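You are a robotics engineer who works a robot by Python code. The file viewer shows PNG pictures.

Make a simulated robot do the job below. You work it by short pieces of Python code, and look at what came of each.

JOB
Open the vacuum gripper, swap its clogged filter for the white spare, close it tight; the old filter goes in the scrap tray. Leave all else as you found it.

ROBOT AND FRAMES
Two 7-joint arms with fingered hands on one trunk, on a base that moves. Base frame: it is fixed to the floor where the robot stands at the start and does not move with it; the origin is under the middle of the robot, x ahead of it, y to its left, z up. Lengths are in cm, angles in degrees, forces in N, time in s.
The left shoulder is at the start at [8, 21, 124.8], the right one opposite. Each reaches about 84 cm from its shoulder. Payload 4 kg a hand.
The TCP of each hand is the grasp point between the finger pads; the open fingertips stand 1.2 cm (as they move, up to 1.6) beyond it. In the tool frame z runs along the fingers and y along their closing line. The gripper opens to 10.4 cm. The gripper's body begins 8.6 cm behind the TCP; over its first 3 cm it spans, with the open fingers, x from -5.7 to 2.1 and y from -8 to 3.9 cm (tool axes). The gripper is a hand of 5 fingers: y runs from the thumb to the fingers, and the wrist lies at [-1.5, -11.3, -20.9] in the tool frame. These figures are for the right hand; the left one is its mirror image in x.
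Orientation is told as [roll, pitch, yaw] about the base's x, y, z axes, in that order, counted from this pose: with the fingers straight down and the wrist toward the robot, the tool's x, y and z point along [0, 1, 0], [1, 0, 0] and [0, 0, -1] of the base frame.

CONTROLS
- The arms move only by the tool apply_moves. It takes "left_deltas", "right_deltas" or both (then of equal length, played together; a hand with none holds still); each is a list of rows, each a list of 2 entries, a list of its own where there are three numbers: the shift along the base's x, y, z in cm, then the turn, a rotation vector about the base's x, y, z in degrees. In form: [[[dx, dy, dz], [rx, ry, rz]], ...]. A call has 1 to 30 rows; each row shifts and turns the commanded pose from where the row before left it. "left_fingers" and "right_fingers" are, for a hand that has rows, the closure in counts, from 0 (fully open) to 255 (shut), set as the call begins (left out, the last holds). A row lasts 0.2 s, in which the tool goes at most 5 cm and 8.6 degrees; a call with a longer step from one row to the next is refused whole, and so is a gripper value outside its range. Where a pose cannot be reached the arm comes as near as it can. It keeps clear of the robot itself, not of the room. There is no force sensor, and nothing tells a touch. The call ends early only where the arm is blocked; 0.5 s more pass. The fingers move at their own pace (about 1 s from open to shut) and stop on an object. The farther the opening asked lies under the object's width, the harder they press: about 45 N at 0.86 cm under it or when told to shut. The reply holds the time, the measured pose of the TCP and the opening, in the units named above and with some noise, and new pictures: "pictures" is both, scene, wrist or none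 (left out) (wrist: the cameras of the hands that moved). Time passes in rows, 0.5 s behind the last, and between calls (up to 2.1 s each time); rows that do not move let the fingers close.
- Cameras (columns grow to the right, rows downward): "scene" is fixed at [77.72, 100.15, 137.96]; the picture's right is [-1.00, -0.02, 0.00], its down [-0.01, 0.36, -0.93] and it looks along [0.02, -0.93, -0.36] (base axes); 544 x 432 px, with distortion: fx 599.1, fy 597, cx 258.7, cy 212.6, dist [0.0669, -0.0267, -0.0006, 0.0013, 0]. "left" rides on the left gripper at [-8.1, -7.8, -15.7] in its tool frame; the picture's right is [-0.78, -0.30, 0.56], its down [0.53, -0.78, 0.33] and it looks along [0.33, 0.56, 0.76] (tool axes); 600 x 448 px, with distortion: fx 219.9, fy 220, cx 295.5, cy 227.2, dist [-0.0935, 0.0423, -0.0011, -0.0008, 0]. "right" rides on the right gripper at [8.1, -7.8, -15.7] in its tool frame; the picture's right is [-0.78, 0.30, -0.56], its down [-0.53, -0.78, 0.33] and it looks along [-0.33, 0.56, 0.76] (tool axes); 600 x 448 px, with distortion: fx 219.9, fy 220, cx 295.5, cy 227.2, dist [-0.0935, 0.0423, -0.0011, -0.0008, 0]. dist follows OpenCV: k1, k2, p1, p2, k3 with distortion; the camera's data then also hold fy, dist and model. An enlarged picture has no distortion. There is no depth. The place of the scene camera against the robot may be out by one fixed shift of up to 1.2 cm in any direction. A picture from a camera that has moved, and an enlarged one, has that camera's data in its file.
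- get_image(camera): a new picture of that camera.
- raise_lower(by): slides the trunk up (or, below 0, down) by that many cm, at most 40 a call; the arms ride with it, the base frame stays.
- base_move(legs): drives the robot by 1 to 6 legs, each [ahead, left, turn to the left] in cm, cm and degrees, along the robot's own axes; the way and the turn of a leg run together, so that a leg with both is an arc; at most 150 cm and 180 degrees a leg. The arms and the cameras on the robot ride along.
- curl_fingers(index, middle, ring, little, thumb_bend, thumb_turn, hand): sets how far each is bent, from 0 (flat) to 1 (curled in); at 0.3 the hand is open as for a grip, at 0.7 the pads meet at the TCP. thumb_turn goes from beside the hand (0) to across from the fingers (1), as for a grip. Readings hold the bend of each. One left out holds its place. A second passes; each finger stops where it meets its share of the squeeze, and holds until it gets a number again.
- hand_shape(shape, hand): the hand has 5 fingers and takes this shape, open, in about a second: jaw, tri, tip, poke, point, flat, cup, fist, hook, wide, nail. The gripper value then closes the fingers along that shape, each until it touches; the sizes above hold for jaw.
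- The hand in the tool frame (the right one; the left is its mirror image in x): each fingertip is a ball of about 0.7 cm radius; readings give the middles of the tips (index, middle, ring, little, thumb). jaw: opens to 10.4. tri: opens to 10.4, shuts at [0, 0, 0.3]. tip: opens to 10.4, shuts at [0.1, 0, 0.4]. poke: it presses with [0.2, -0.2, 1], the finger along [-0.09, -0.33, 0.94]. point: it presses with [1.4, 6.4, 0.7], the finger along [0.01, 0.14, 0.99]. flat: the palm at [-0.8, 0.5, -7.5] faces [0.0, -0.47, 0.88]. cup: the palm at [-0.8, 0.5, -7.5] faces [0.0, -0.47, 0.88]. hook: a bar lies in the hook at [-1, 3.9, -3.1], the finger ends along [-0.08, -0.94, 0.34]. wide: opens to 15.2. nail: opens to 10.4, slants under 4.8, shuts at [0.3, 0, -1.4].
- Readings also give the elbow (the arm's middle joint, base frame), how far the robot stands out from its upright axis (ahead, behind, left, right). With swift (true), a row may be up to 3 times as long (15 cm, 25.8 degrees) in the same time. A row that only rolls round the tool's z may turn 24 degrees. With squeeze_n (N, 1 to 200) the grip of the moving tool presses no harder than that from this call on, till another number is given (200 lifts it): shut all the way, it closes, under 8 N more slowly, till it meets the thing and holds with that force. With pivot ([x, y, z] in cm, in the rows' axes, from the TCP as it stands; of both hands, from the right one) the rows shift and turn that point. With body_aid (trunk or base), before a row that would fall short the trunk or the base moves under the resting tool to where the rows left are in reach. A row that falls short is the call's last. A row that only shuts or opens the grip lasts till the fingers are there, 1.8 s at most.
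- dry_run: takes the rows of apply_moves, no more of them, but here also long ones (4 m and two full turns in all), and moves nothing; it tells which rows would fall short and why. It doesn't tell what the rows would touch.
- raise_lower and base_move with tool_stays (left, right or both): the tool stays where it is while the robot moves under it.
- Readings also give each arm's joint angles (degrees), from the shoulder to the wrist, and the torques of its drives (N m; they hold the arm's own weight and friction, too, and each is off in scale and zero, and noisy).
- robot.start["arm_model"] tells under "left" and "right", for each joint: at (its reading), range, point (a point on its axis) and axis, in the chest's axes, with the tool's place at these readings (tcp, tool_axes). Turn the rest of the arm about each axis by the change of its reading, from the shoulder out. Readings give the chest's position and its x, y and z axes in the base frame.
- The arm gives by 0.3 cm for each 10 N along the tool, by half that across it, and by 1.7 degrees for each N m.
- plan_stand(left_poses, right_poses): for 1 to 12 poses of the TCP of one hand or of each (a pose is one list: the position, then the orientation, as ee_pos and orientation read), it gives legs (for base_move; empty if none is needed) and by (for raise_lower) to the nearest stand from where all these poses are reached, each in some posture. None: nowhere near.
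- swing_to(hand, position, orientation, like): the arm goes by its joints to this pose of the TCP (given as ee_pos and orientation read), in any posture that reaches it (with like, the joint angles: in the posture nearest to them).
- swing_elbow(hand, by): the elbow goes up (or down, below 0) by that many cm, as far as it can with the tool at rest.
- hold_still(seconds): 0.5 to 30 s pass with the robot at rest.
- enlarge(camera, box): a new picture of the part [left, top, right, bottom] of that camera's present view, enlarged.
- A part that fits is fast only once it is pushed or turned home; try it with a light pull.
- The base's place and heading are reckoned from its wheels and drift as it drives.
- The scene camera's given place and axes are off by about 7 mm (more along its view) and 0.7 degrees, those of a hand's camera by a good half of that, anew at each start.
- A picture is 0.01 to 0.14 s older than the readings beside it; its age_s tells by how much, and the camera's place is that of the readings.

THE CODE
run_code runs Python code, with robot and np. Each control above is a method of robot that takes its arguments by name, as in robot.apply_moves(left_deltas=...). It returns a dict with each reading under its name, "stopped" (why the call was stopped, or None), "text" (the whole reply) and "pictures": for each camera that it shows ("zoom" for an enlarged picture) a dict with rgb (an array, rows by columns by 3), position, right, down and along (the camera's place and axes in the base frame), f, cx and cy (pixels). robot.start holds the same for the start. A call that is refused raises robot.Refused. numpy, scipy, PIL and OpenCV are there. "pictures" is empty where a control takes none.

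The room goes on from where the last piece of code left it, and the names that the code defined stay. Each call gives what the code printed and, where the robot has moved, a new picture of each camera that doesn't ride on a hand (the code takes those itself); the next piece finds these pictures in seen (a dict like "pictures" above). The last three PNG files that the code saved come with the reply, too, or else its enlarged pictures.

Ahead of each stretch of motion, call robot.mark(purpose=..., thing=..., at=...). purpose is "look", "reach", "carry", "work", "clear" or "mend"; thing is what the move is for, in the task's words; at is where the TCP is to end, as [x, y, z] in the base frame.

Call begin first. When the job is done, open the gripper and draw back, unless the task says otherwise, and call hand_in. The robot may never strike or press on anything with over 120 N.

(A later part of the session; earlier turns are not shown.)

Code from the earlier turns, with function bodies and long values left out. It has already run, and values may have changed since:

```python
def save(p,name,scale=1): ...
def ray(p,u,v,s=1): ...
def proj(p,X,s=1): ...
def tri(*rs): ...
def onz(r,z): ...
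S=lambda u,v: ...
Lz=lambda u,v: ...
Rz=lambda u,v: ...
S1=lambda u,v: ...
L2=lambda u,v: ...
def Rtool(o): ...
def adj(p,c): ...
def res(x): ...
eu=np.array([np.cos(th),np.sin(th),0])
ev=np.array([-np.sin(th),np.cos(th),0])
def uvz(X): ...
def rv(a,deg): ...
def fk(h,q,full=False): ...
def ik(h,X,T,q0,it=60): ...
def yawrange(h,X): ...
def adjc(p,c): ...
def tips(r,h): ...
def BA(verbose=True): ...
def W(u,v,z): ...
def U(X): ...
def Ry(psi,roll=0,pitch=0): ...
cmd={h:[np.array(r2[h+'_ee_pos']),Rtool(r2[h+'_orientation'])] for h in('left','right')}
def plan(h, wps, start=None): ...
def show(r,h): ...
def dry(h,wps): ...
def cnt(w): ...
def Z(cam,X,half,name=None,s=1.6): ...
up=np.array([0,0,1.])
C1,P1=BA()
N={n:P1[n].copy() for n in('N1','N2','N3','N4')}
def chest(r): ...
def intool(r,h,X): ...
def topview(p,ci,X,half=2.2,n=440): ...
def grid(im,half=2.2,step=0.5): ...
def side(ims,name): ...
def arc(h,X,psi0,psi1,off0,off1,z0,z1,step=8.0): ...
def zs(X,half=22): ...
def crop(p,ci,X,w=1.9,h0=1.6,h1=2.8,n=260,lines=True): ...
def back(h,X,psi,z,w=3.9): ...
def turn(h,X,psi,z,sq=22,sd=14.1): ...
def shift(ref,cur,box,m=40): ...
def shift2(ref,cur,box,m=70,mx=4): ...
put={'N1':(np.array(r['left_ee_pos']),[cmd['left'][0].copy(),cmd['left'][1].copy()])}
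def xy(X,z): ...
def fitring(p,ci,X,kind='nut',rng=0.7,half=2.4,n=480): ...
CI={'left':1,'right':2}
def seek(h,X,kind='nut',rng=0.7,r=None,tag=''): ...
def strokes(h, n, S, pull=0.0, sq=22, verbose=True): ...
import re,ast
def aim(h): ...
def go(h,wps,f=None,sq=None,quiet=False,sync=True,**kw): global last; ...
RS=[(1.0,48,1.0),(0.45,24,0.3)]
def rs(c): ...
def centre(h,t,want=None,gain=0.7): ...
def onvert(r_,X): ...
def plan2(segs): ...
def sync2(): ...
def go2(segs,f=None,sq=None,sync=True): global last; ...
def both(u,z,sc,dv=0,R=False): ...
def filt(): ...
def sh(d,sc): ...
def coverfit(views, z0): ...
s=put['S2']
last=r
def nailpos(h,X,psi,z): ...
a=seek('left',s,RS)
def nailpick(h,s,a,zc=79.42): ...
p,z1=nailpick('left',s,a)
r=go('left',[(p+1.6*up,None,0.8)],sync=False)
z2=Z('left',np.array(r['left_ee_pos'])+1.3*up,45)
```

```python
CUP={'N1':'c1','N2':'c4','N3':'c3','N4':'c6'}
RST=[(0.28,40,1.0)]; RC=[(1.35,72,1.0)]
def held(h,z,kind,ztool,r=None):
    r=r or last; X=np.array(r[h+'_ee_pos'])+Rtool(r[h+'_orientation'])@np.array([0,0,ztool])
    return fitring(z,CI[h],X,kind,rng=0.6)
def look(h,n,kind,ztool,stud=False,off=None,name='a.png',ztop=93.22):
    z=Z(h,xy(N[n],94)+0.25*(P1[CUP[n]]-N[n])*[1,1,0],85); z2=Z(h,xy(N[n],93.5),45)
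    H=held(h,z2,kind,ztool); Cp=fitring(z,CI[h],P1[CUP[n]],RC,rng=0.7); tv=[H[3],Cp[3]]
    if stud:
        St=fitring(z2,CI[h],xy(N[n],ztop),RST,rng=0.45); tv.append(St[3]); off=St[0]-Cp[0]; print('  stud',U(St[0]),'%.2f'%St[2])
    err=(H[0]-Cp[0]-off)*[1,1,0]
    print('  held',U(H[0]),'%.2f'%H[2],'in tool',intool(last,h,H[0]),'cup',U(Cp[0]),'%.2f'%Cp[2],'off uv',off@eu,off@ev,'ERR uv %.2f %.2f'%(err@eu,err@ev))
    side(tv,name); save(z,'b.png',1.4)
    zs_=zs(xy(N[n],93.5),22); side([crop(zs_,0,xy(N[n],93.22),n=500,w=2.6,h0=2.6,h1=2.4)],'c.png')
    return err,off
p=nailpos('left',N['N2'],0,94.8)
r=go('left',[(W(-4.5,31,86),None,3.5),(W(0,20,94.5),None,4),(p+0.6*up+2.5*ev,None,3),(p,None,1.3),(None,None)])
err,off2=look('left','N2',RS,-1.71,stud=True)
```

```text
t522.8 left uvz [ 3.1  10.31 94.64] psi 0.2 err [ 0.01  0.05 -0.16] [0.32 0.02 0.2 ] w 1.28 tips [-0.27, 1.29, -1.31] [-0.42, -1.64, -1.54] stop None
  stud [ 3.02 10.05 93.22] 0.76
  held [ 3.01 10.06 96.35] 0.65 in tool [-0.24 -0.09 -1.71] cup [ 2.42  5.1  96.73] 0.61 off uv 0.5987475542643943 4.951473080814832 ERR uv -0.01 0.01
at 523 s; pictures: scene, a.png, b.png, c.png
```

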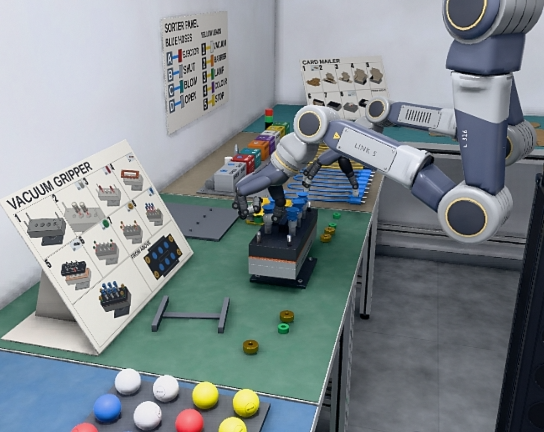

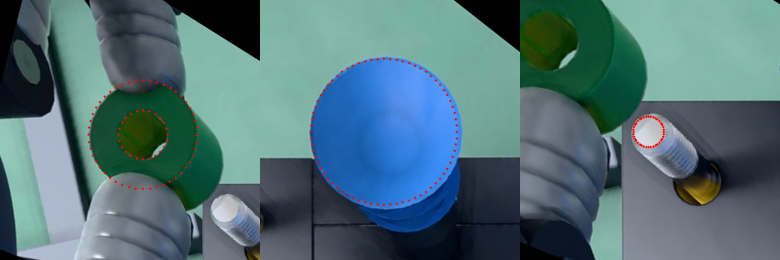

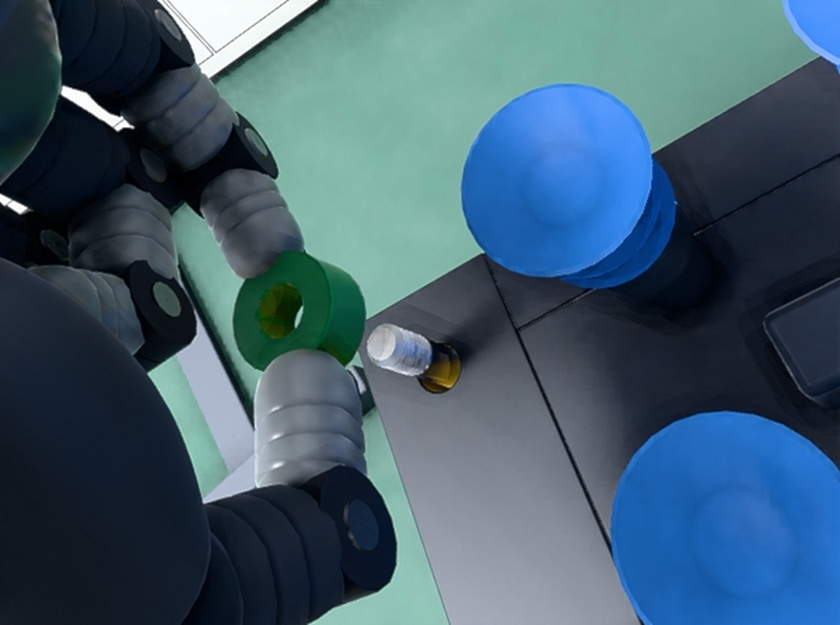

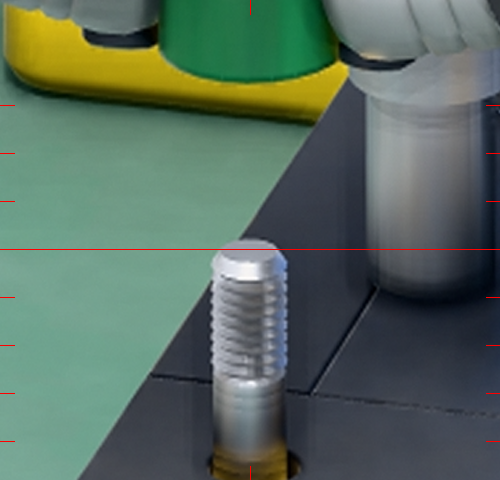

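```python
RC=[(1.39,72,1.0)]
err,off2=look('left','N2',RS,-1.71,stud=True)
p=xy(cmd['left'][0]-err,92.9)
r=go('left',[(p,None,0.65),(None,None)],sync=False)
err,_=look('left','N2',RS,-1.71,off=off2)
```

```text
stud [ 3.02 10.05 93.22] 0.73
  held [ 3.   10.06 96.35] 0.63 in tool [-0.24 -0.1  -1.71] cup [ 2.39  5.07 96.73] 0.97 off uv 0.6237475542643806 4.986473080814829 ERR uv -0.02 0.01
t523.9 left uvz [ 3.14 10.36 92.79] psi 0.2 err [ 0.05  0.11 -0.11] [0.32 0.02 0.2 ] w 1.28 tips [-0.27, 1.29, -1.31] [-0.42, -1.64, -1.54] stop None
  held [ 3.09 10.01 94.5 ] 0.62 in tool [-0.35 -0.06 -1.71] cup [ 2.4   5.03 96.73] 0.96 off uv 0.6237475542643806 4.986473080814829 ERR uv 0.06 -0.01
at 524 s; pictures: scene, a.png, b.png, c.png
```

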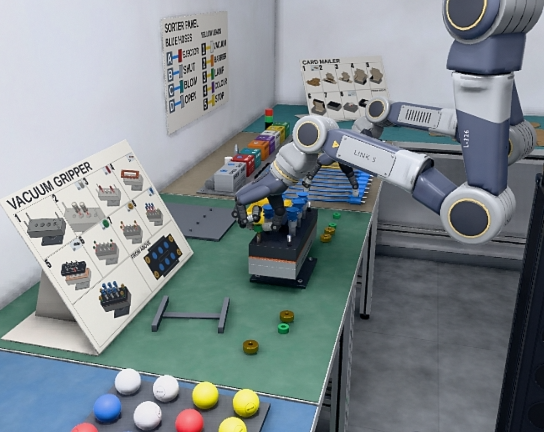

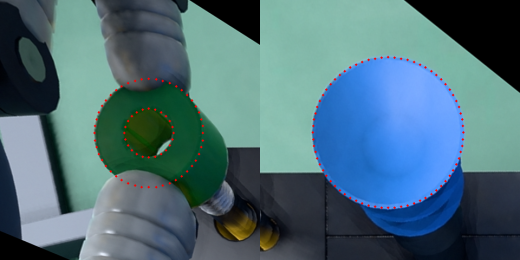

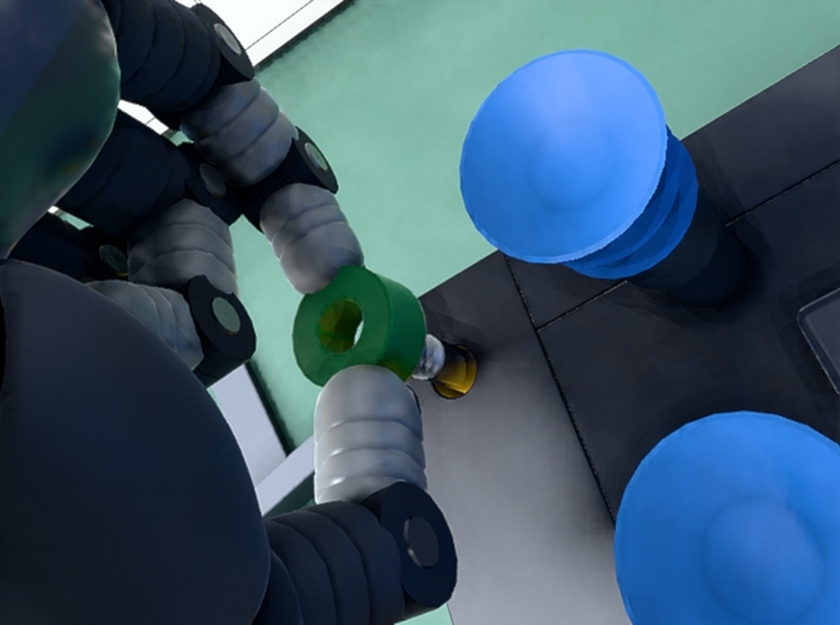

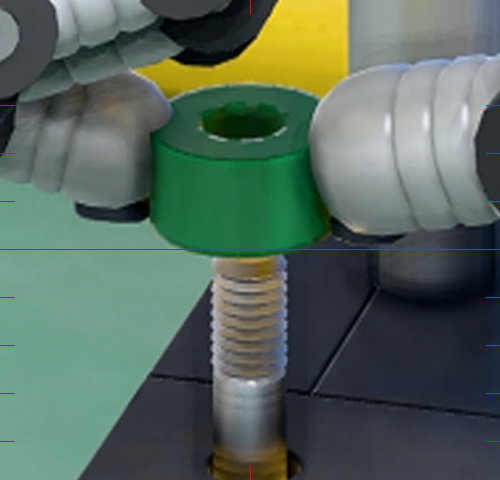

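```python
h='left'
robot.mark(purpose='carry',thing='spacer onto its stud',at=list(xy(p-err,90.45)))
p=p-err
r=go(h,[(xy(p,92.65),None,0.25),(xy(p,91.9),None,0.2)],sync=False)
err_,_=look(h,'N2',RS,-1.71,off=off2)
```

```text
t525.4 left uvz [ 3.07 10.38 91.87] psi 0.2 err [ 0.04  0.11 -0.03] [0.24 0.14 0.2 ] w 1.28 tips [-0.27, 1.29, -1.31] [-0.42, -1.64, -1.54] stop None
  held [ 2.96 10.01 93.58] 0.62 in tool [-0.36 -0.11 -1.71] cup [ 2.39  5.08 96.73] 0.93 off uv 0.6237475542643806 4.986473080814829 ERR uv -0.05 -0.06
at 525 s; pictures: scene, a.png, b.png, c.png
```

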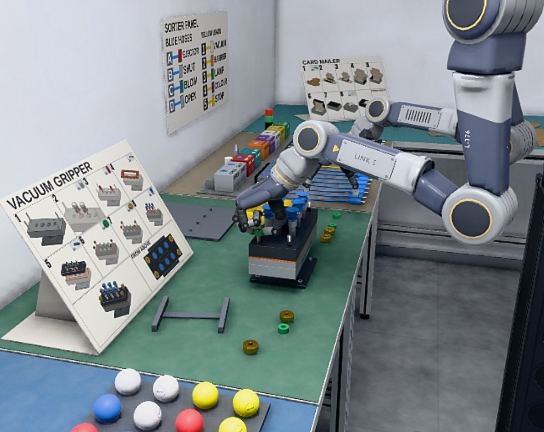

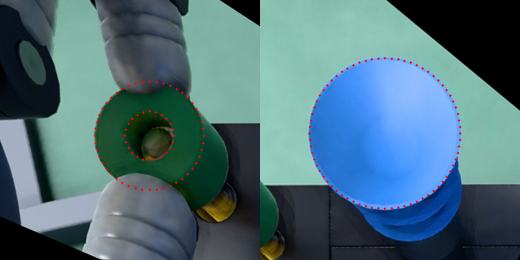

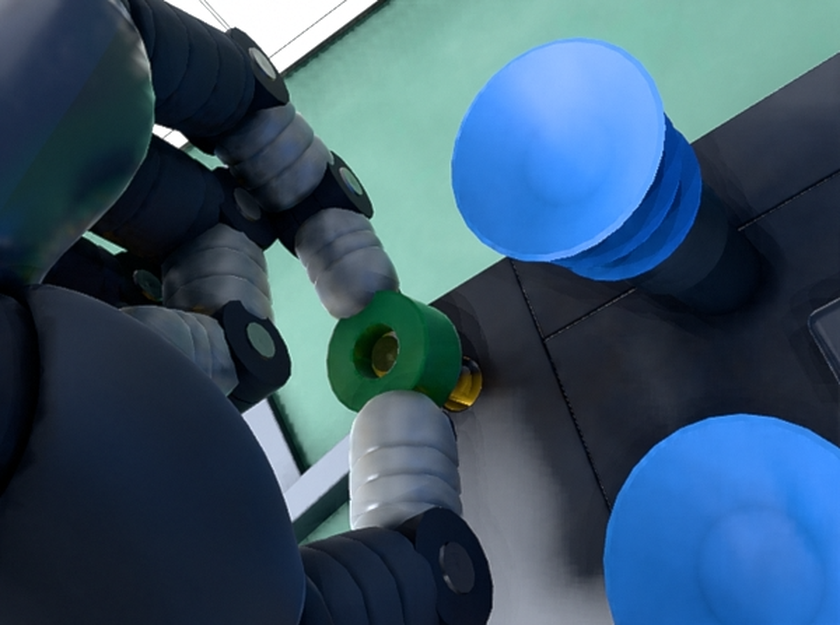

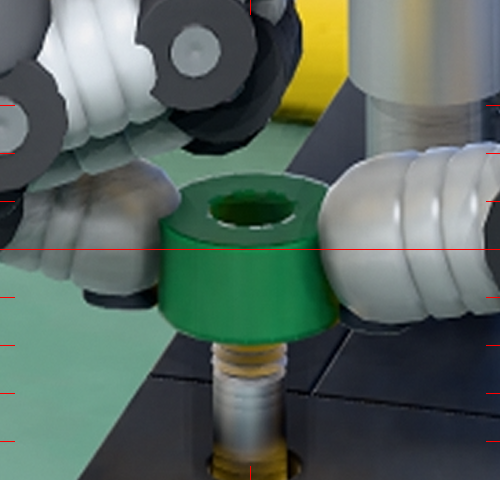

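```python
r=go(h,[(xy(p,90.45),None,0.4)],sync=False)
robot.mark(purpose='clear',thing='spacer on its stud',at=list(xy(p,95)))
r=go(h,[(None,None)],f=cnt(3.0),sync=False)
zs_=zs(xy(N['N2'],92),22); side([crop(zs_,0,xy(N['N2'],92),n=500,w=2.6,h0=2.6,h1=2.4)],'c.png')
z=Z(h,xy(N['N2'],92),60,'b.png',1.2)
print(CUP)
```

```text
t526.5 left uvz [ 3.19 10.32 90.52] psi 0.2 err [0.14 0.03 0.07] [0.15 0.17 0.2 ] w 1.28 tips [-0.27, 1.29, -1.31] [-0.42, -1.64, -1.54] stop None
t527.9 left uvz [ 3.17 10.33 90.52] psi 0.1 err [0.13 0.04 0.07] [0.12 0.07 0.1 ] w 3.03 tips [-0.17, 2.27, -1.46] [-0.21, -2.37, -1.53] stop None
{'N1': 'c1', 'N2': 'c4', 'N3': 'c3', 'N4': 'c6'}
at 528 s; pictures: scene, c.png, b.png
```

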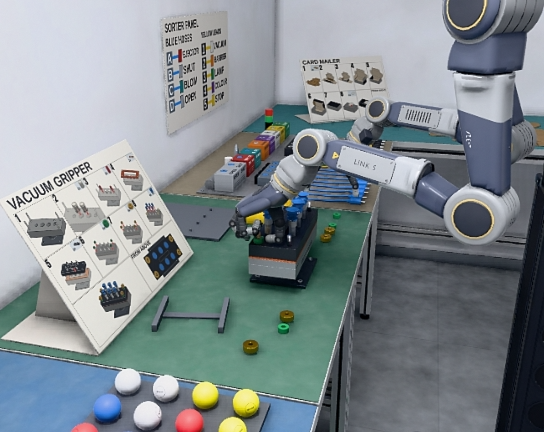

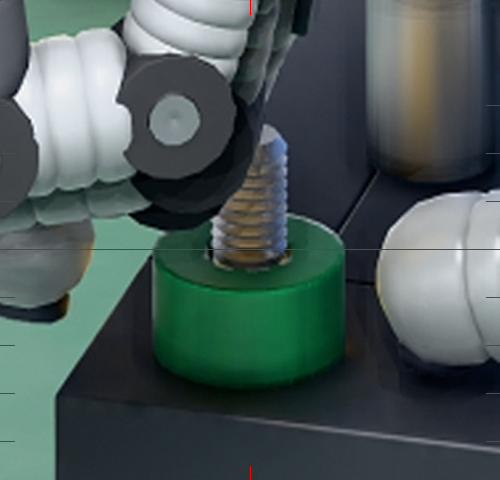

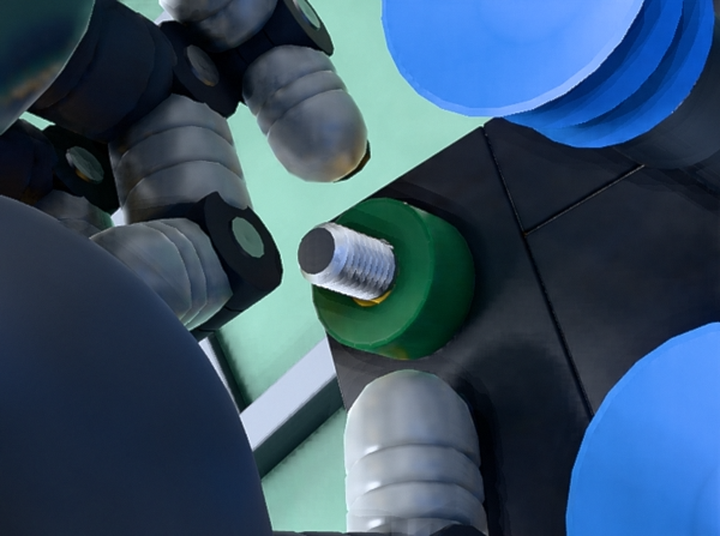

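```python
s=put['S1'].copy(); psi=27
q=nailpos(h,s,psi,81.7)
robot.mark(purpose='reach',thing='spacer for the front left stud',at=list(xy(q,79.42)))
wps=[(xy(p,93.6),None,2.0),(W(2.2,13.5,94.6),Ry(5),4),(W(-3.0,21.5,90),Ry(20),4.5),(xy(q,84.5),Ry(psi),4),(q,None,2),(None,None)]
dry(h,wps)
r=go(h,wps)
a=seek(h,s,RS); side([a[2]],'a.png'); z=Z(h,s,90,'b.png',1.2)
```

```text
11 every row is in reach
left fingertips at the last pose, as now bent (base frame): [[77.4, 5.5, 83.1], [74.5, 6.0, 86.4], [74.0, 7.4, 87.3], [73.6, 8.6, 87.9], [72.9, 4.5, 83.2]]
t531.0 left uvz [-5.25 23.83 81.66] psi 26.9 err [ 0.18 -0.1  -0.04] [ 0.27  0.16 -0.1 ] w 3.05 tips [-0.17, 2.27, -1.46] [-0.21, -2.37, -1.53] stop None
   seen uvz [-5.53 23.46 81.15] phase 0 score 0.91 in tool [-0.2  -0.42  0.51]
at 531 s; pictures: scene, a.png, b.png
```

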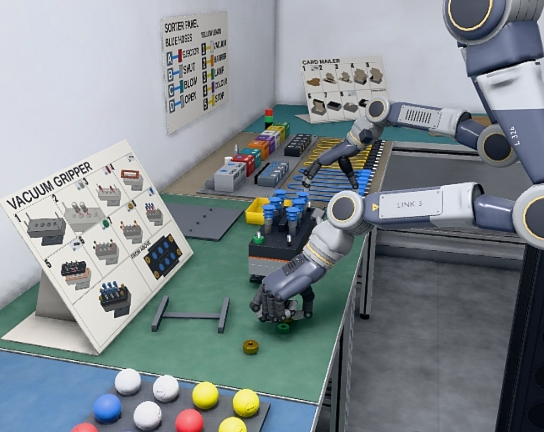

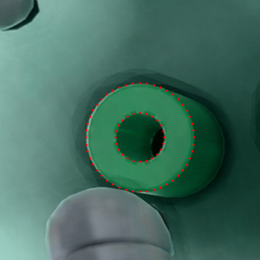

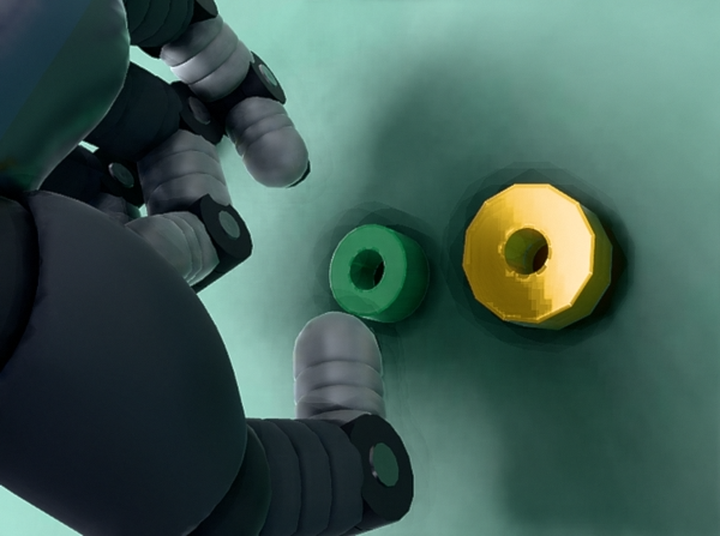

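```python
p,z1=nailpick(h,s,a)
save(z1,'b.png',1.2)
a=seek(h,s,RS)
zs_=zs(xy(s,81.2),22); side([crop(zs_,0,xy(s,81.17),n=500,w=2.6,h0=2.6,h1=2.4)],'c.png')
```

```text
t532.4 left uvz [-5.55 23.61 79.41] psi 26.9 err [ 0.12 -0.21 -0.01] [ 0.25  0.26 -0.1 ] w 3.05 tips [-0.17, 2.27, -1.46] [-0.21, -2.37, -1.53] stop None
   seen uvz [-5.42 23.69 81.15] phase 0 score 0.82 in tool [ 0.02  0.15 -1.74]
t532.9 left uvz [-5.66 23.9  79.44] psi 26.8 err [-0.02 -0.15  0.02] [ 0.25  0.26 -0.2 ] w 3.05 tips [-0.17, 2.27, -1.46] [-0.21, -2.37, -1.53] stop None
   seen uvz [-5.37 23.62 81.15] phase 0 score 0.87 in tool [-0.37  0.13 -1.71]
t534.2 left uvz [-5.59 24.01 79.44] psi 26.9 err [ 0.07 -0.06  0.02] [ 0.25  0.26 -0.1 ] w 1.63 tips [-0.29, 1.44, -1.34] [-0.23, -1.69, -1.55] stop None
   seen uvz [-5.6  23.63 81.15] phase 0 score 0.68 in tool [-0.32 -0.18 -1.71]
at 534 s; pictures: scene, b.png, c.png
```

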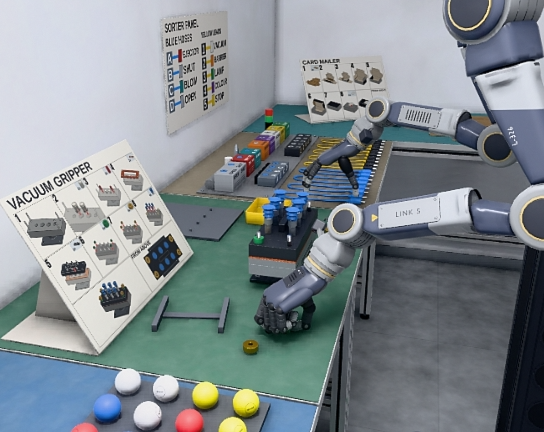

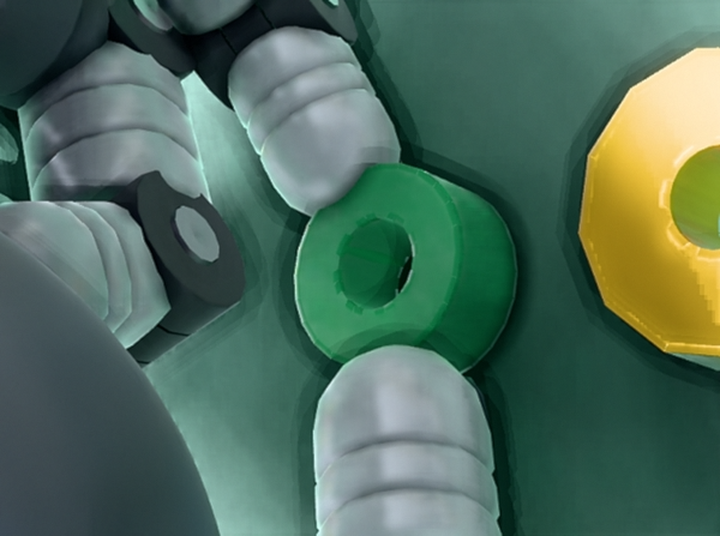

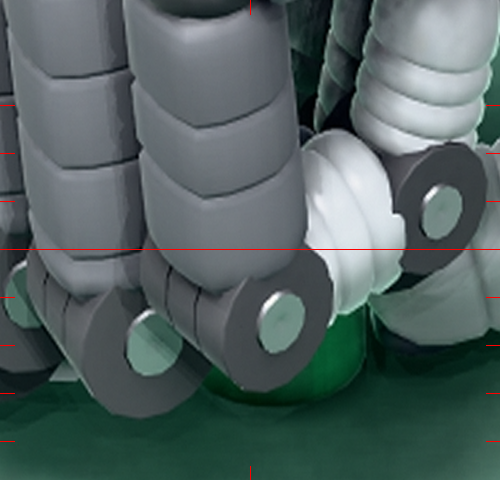

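```python
q=xy(N['N1'],94.8)-Ry(psi)@np.array([-0.32,-0.18,0])
robot.mark(purpose='carry',thing='spacer onto the front left stud',at=list(xy(q,90.45)))
wps=[(xy(p,81.0),None,0.8),(W(-5.2,22.5,88),None,3.5),(W(-4.2,18,94),None,4),(xy(q,95.2)+2*ev,None,4),(q,None,2.1),(None,None)]
r=go(h,wps)
err,off1=look(h,'N1',RS,-1.71,stud=True)
```

```text
t537.0 left uvz [-3.01 10.46 94.73] psi 26.9 err [ 0.12  0.06 -0.07] [ 0.37  0.18 -0.1 ] w 1.41 tips [-0.31, 1.39, -1.35] [-0.3, -1.6, -1.49] stop None
  stud [-3.33 10.1  93.22] 0.61
  held [-2.98 10.06 96.44] 0.67 in tool [-0.36 -0.15 -1.71] cup [-2.77  5.14 96.74] 0.96 off uv -0.5628584998742826 4.956178891605288 ERR uv 0.35 -0.04
at 537 s; pictures: scene, a.png, b.png, c.png
```

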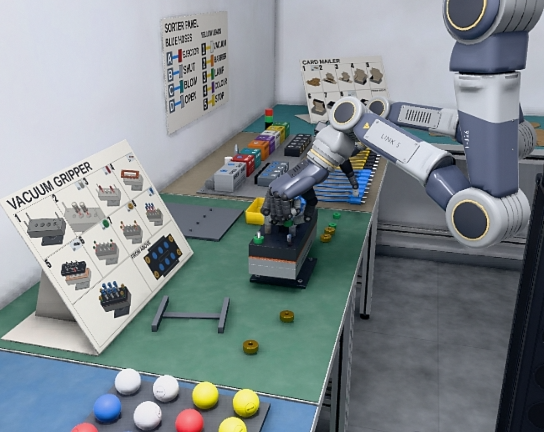

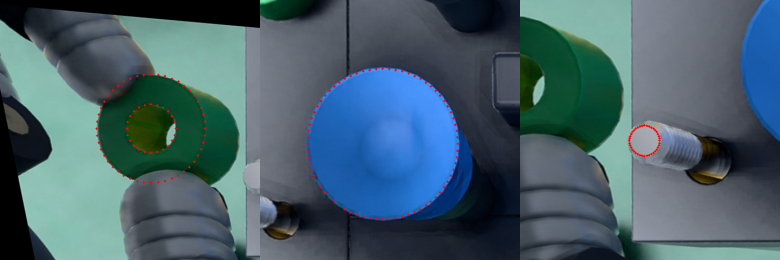

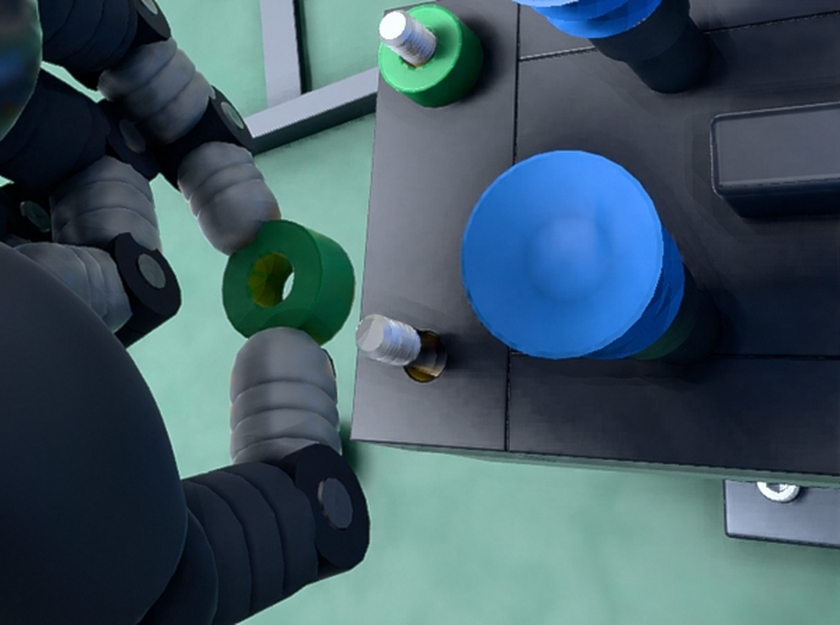

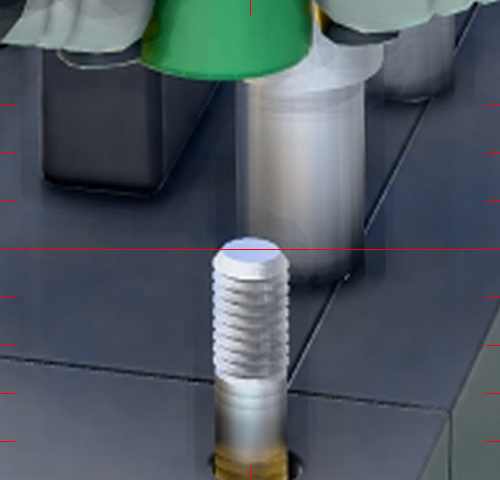

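```python
p=xy(cmd[h][0]-0.8*err,92.9)
r=go(h,[(p,None,1.0),(None,None)],sync=False)
err,_=look(h,'N1',RS,-1.71,off=off1)
```

```text
t538.0 left uvz [-3.41 10.61 92.88] psi 26.8 err [ 0.03  0.21 -0.02] [ 0.35  0.28 -0.2 ] w 1.4 tips [-0.33, 1.38, -1.45] [-0.3, -1.6, -1.49] stop None
  held [-3.25  9.97 94.59] 0.38 in tool [-0.63 -0.15 -1.71] cup [-2.68  5.11 96.74] 0.98 off uv -0.5628584998742826 4.956178891605288 ERR uv -0.00 -0.09
at 538 s; pictures: scene, a.png, b.png, c.png
```

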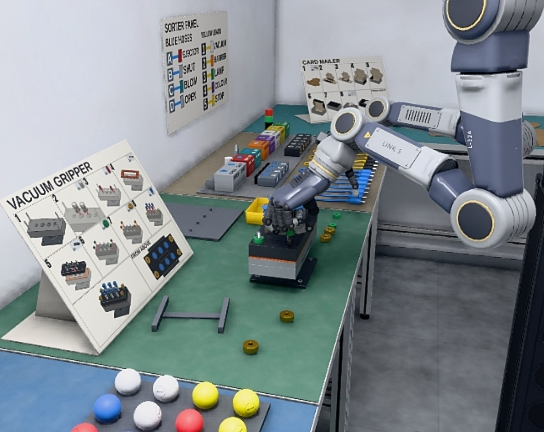

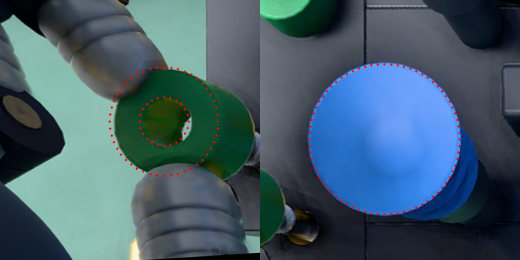

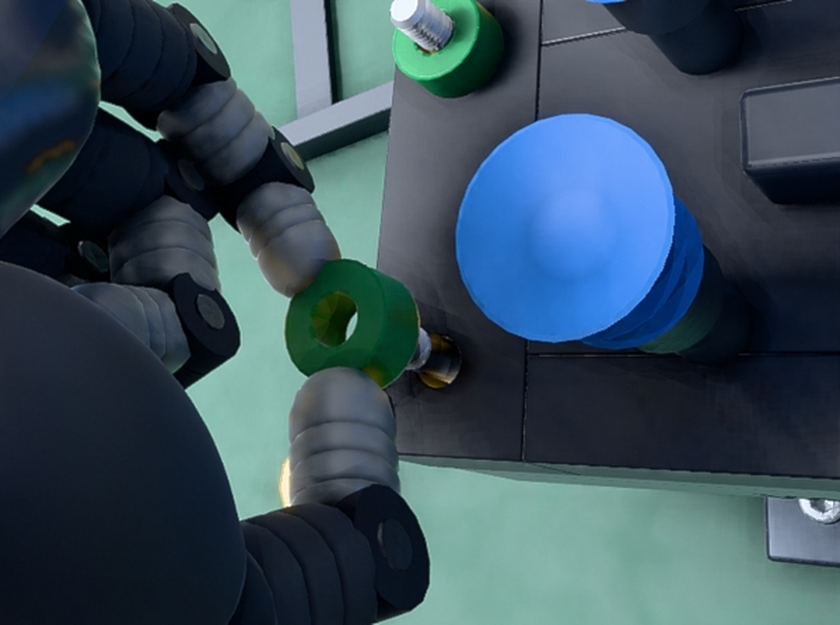

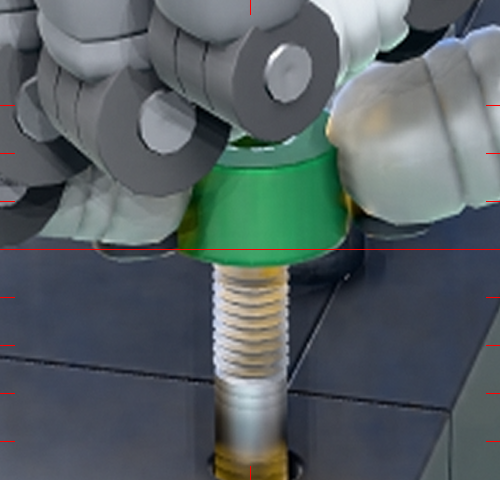

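```python
z=Z(h,xy(N['N1'],94.2),28,'b.png',1.3)
zs_=zs(xy(N['N1'],93.7),14); side([crop(zs_,0,xy(N['N1'],93.22),n=600,w=2.0,h0=2.2,h1=1.2)],'c.png')
print(RS,RST)
H=held(h,z,RS,-1.71); print(U(H[0]),H[2],intool(last,h,H[0])); side([H[3]],'a.png')
```

```text
[(1.0, 48, 1.0), (0.45, 24, 0.3)] [(0.28, 40, 1.0)]
[-3.83 11.2  94.59] 0.3110822293435088 [ 0.73 -0.11 -1.7 ]
at 538 s; pictures: b.png, c.png, a.png
```

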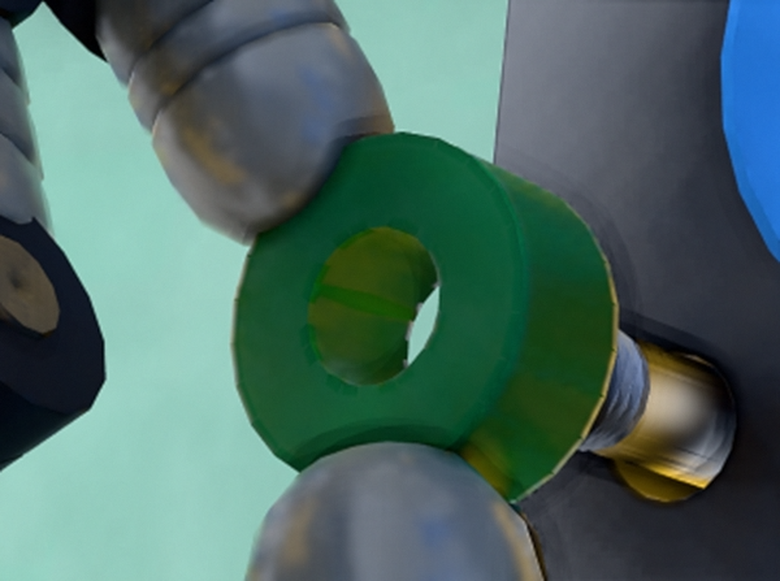

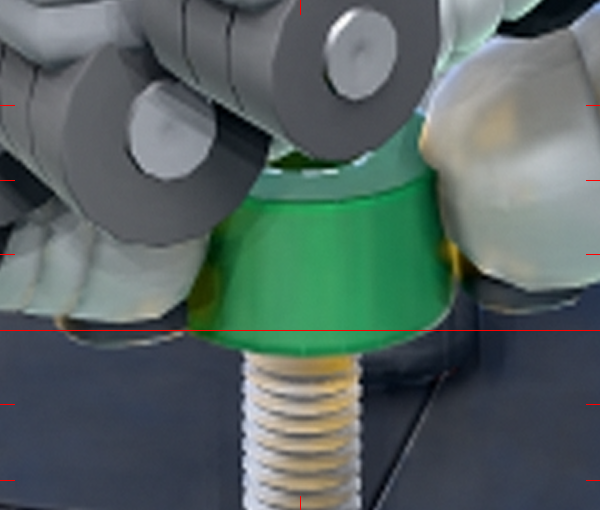

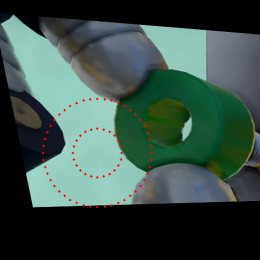

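```python
from scipy.optimize import least_squares
def ringpts(c,ax,r,n=200):
    ax=ax/np.linalg.norm(ax); e1=np.cross(ax,ev); e1/=np.linalg.norm(e1); e2=np.cross(ax,e1); a=np.linspace(0,2*np.pi,n)
    return c+r*(np.cos(a)[:,None]*e1+np.sin(a)[:,None]*e2)
q=adjc(z,C1[1])
obs=[(0,1.0,[(232,345),(248,245),(390,132),(470,158),(522,300),(508,372),(460,440),(300,470),(245,410)]),
     (0,0.45,[(310,320),(330,255),(385,227),(430,252),(440,300),(420,355),(370,387),(325,365)]),
     (1,0.45,[(438,285),(415,320),(405,365)]),
     (1,1.0,[(560,197),(600,245),(618,310),(607,385),(580,450),(515,502)])]
def res(x):
    c=W(*x[:3]); ax=up+x[3]*eu+x[4]*ev; ax/=np.linalg.norm(ax); out=[]
    for dz,r_,pts in obs:
        uv=proj(q,ringpts(c-dz*ax,ax,r_,600))*1.3
        for pt in pts: out.append(np.min(np.linalg.norm(uv-np.array(pt),axis=1)))
    return np.array(out)
for z0 in (94.0,94.5):
    f=least_squares(res,[-3.25,9.97,z0,0,0],diff_step=None,x_scale=0.1,method='lm'); x=f.x
    print(x,np.degrees(x[3:]),np.sqrt(np.mean(f.fun**2)),'bottom',x[:3]-np.array([x[3],x[4],1]))
print('stud est',np.array([-2.68,5.11])+[off1@eu,off1@ev])
```

```text
[-3.24 10.01 94.44  0.01 -0.02] [ 0.58 -1.07] 1.5937697727992994 bottom [-3.25 10.03 93.44]
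[-3.24 10.01 94.44  0.01 -0.02] [ 0.58 -1.07] 1.5937697352334597 bottom [-3.25 10.03 93.44]
stud est [-3.24 10.07]
at 538 s; pictures: none, as the robot has not moved
```

```python
p=p+0.02*eu+0.03*ev
r=go(h,[(xy(p,92.0),None,0.23)],sync=False)
err_,_=look(h,'N1',RS,-1.56,off=off1)
```

```text
t539.2 left uvz [-3.39 10.46 91.98] psi 26.9 err [-0.    0.04 -0.02] [ 0.35  0.28 -0.1 ] w 1.38 tips [-0.33, 1.38, -1.45] [-0.3, -1.6, -1.49] stop None
  held [-3.07  9.87 93.54] 0.61 in tool [-0.67  0.01 -1.56] cup [-2.58  4.96 96.74] 1.00 off uv -0.5628584998742826 4.956178891605288 ERR uv 0.08 -0.05
at 539 s; pictures: scene, a.png, b.png, c.png
```

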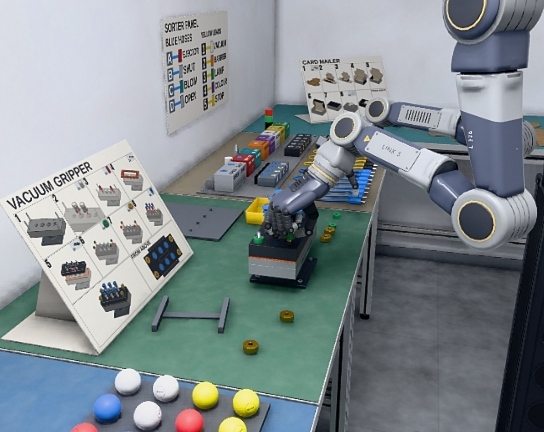

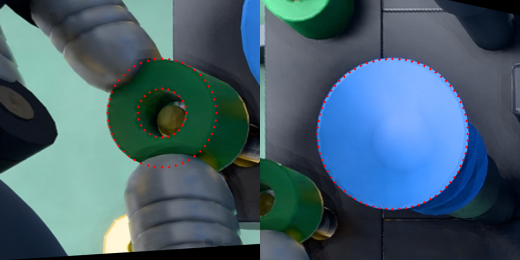

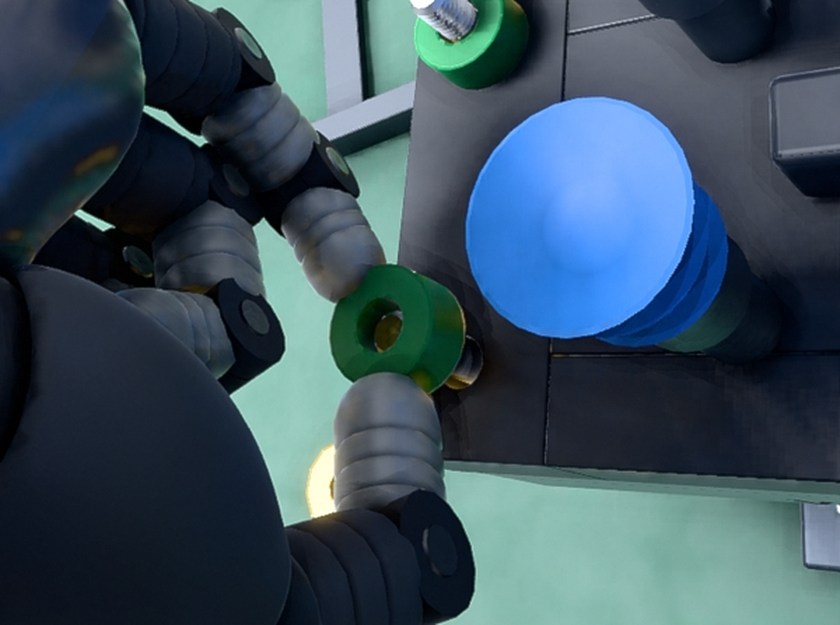

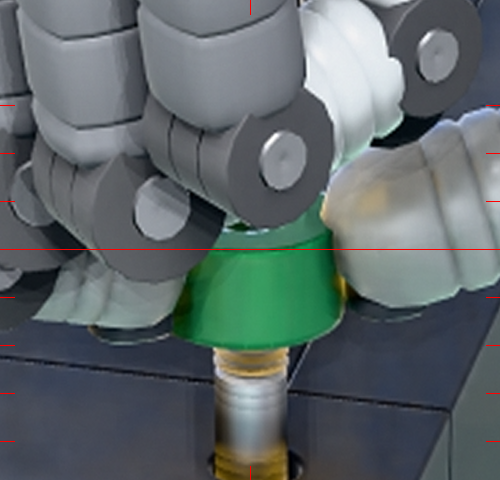

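```python
r=go(h,[(xy(p,90.55),None,0.4)],sync=False)
robot.mark(purpose='clear',thing='spacer on the front left stud',at=list(xy(put['N1'],92)))
r=go(h,[(None,None)],f=cnt(3.0),sync=False)
zs_=zs(xy(N['N1'],92),22); side([crop(zs_,0,xy(N['N1'],92),n=500,w=2.6,h0=2.6,h1=2.4)],'c.png')
z=Z(h,xy(N['N1'],92),60,'b.png',1.2)
```

```text
t540.4 left uvz [-3.31 10.52 90.39] psi 26.9 err [ 0.09  0.07 -0.16] [ 0.35  0.28 -0.1 ] w 1.38 tips [-0.33, 1.38, -1.45] [-0.3, -1.6, -1.49] stop None
t541.7 left uvz [-3.31 10.52 90.41] psi 26.9 err [ 0.09  0.08 -0.14] [ 0.35  0.28 -0.1 ] w 3.02 tips [-0.18, 2.31, -1.28] [-0.21, -2.37, -1.44] stop None
at 542 s; pictures: scene, c.png, b.png
```

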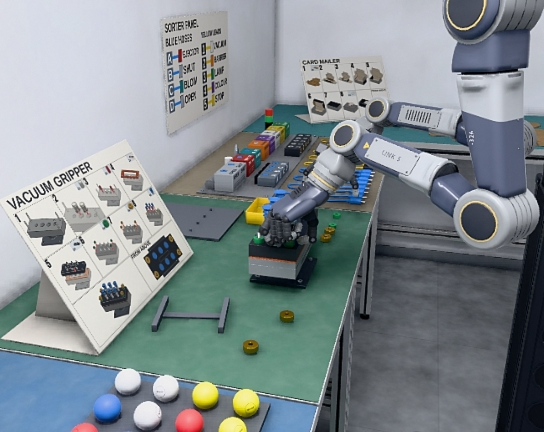

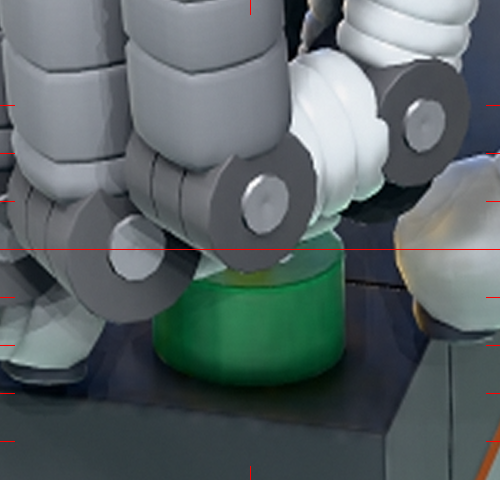

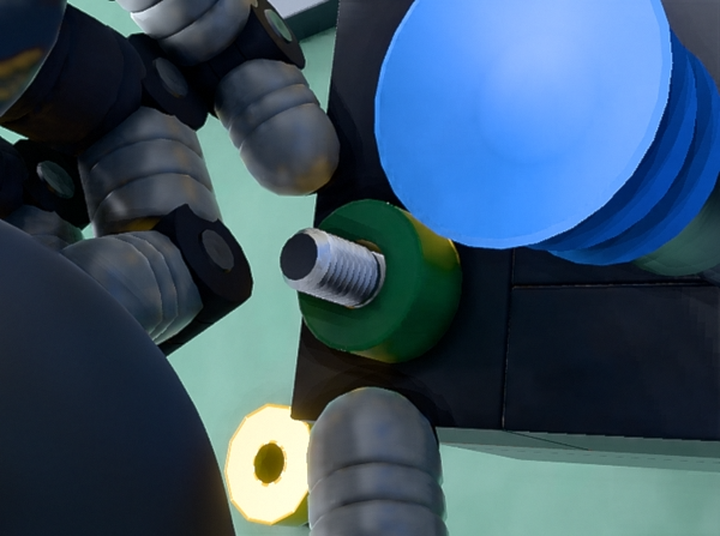

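```python
n1=put['N1'].copy()
robot.mark(purpose='reach',thing='nut for the front left stud',at=list(xy(n1,84.5)))
r=go(h,[(xy(p,93.6),None,2.0),(W(-3.8,13.5,94.3),Ry(24),4),(W(-5.0,18.8,90),Ry(15),4.5),(xy(n1,84.5),Ry(10),3.5)])
r=robot.hand_shape(shape='tri',hand='left'); last=r; cmd['left'][1]=Rtool(r['left_orientation']); show(r,'left')
h='right'
s=put['S4'].copy(); psi=0
q=nailpos(h,s,psi,81.7)
robot.mark(purpose='reach',thing='spacer for the back right stud',at=list(xy(q,79.42)))
r=robot.hand_shape(shape='nail',hand='right'); last=r; cmd[h][1]=Rtool(r[h+'_orientation']); show(r,h)
print(U(cmd[h][0]),U(aim(h)))
wps=[(xy(q,85),Ry(psi),2.5),(q,None,1.7),(None,None)]
dry(h,wps)
```

```text
t544.2 left uvz [-5.32 20.09 84.54] psi 10.2 err [0.   0.3  0.04] [0.12 0.29 0.2 ] w 3.02 tips [-0.18, 2.31, -1.28] [-0.21, -2.37, -1.44] stop None
t545.1 left uvz [-5.31 20.08 84.55] psi 10.2 err [0.01 0.28 0.05] [0. 0. 0.] w 10.14 tips [-0.85, 5.75, 0.29] [-0.2, -5.81, 0.21] stop None
t546.0 right uvz [ -4.93 -29.82  89.2 ] psi 0.0 err [0.12 0.15 0.2 ] [0. 0. 0.] w 9.9 tips [0.11, 5.8, 0.21] [0.01, -5.92, 0.21] stop None
[ -5. -30.  89.] [ -4.97 -29.94  89.02]
6 every row is in reach
right fingertips at the last pose, as now bent (base frame): [[65.2, -53.4, 81.5], [59.1, -52.8, 85.8], [58.3, -54.3, 86.9], [57.8, -55.3, 87.4], [53.9, -50.6, 81.5]]
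at 546 s; pictures: scene
```

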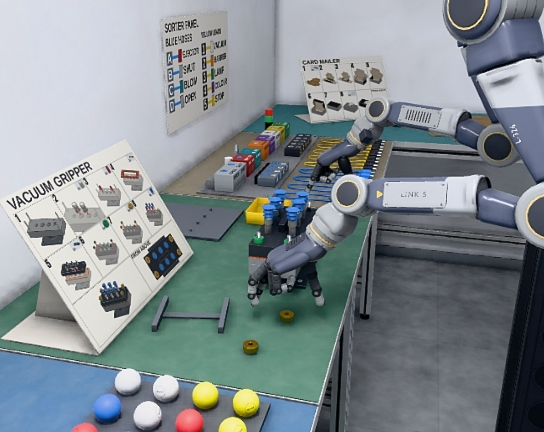

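```python
r=go(h,wps,f=cnt(3.0))
a=seek(h,s,RS); side([a[2]],'a.png'); z=Z(h,s,90,'b.png',1.2)
```

```text
resync [0.04 0.05 0.02]
t547.7 right uvz [ -6.41 -35.51  81.73] psi 0.2 err [-0.15  0.09  0.03] [ 0.19 -0.05  0.2 ] w 2.77 tips [0.35, 1.6, -1.69] [0.22, -1.99, -1.56] stop None
   seen uvz [ -6.29 -35.4   81.17] phase 0 score 0.76 in tool [0.11 0.12 0.56]
at 548 s; pictures: scene, a.png, b.png
```

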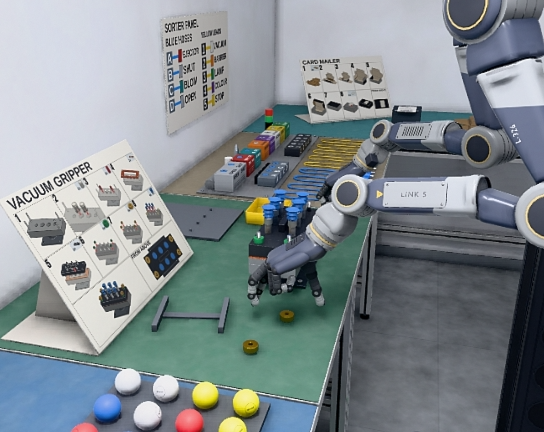

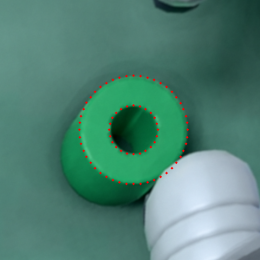

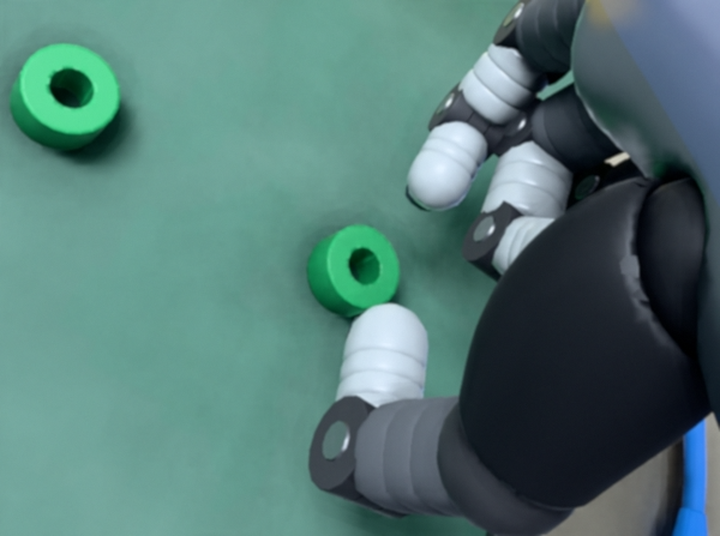

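```python
g=robot.get_image(camera='right'); print([k for k in g.keys()]); print(g.get('right_fingertips'),g.get('right_grip_width'))
t=robot.dry_run(right_deltas=[[[0,0,0],[0,0,0]]])['text']; print(t)
T=np.array(ast.literal_eval(re.search(r'\(base frame\): (\[\[.*?\]\])',t).group(1))); print((T-cmd[h][0])@cmd[h][1])
z=Z(h,s,60,'b.png',1.2)
```

```text
['stopped', 'text', 'taken', 'pictures']
None None
every row is in reach
right fingertips at the last pose, as now bent (base frame): [[61.2, -52.2, 83.3], [58.9, -52.9, 86.5], [58.3, -54.4, 87.4], [57.8, -55.5, 88.0], [57.6, -51.4, 83.3]]
[[ 0.33  1.62 -1.6 ]
 [-0.92 -0.43 -4.8 ]
 [-2.53 -0.64 -5.7 ]
 [-3.72 -0.85 -6.3 ]
 [ 0.21 -2.06 -1.6 ]]
at 548 s; pictures: scene, b.png
```

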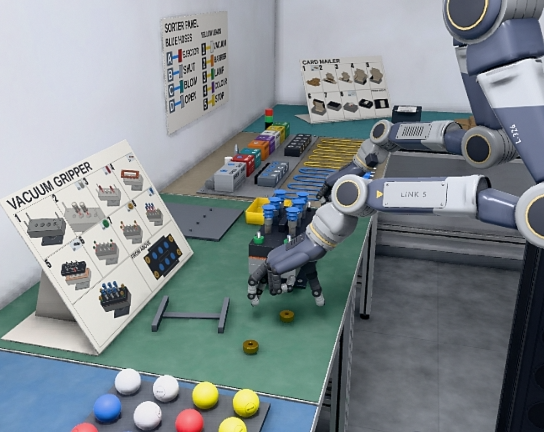

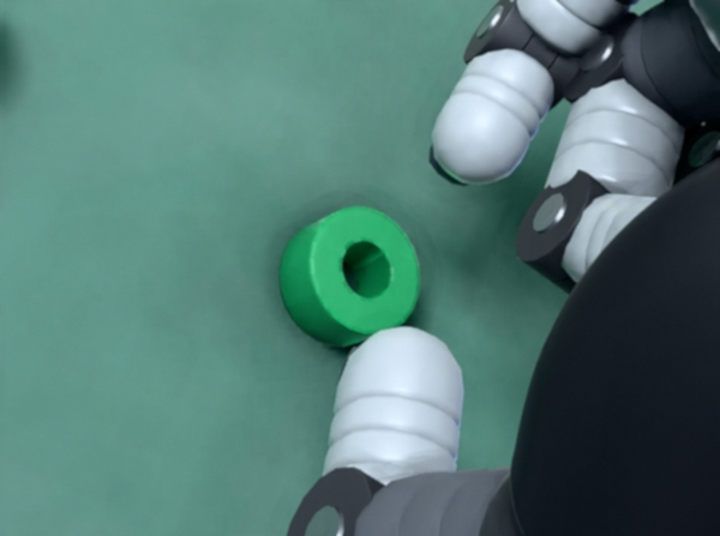

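```python
def nailpick2(h,s,a,zc=79.42,w=3.2):
    want=(-0.25 if h=='left' else 0.25,-0.08)
    p=xy(cmd[h][0]+centre(h,a[3],want=want,gain=0.8),zc)
    r=go(h,[(p+1.3*up,None,0.6),(p,None,0.5),(None,None)],f=cnt(w))
    a=seek(h,s,RS)
    if np.hypot(a[3][0]-want[0],a[3][1]-want[1])>0.2:
        p=p+centre(h,a[3],want=want,gain=0.7); r=go(h,[(p,None)],sync=False); a=seek(h,s,RS)
    r=go(h,[(None,None)],f=255,sq=3.5,sync=False)
    z1=Z(h,np.array(r[h+'_ee_pos'])+1.3*up,45)
    return p,z1
p,z1=nailpick2(h,s,a)
save(z1,'b.png',1.2)
a=seek(h,s,RS); side([a[2]],'a.png')
```

```text
t549.1 right uvz [ -6.17 -35.49  79.47] psi 0.2 err [-0.04  0.2   0.05] [ 0.17 -0.15  0.2 ] w 3.24 tips [0.21, 2.25, -1.38] [0.18, -2.38, -1.45] stop None
   seen uvz [ -6.19 -35.43  81.17] phase 0 score 0.86 in tool [ 0.06 -0.01 -1.7 ]
t550.4 right uvz [ -6.19 -35.47  79.48] psi 0.2 err [-0.05  0.23  0.06] [ 0.17 -0.15  0.2 ] w 1.49 tips [0.29, 1.35, -1.45] [0.26, -1.7, -1.48] stop None
   seen uvz [ -6.51 -35.43  81.17] phase 0 score 0.73 in tool [ 0.04 -0.31 -1.69]
at 550 s; pictures: scene, b.png, a.png
```

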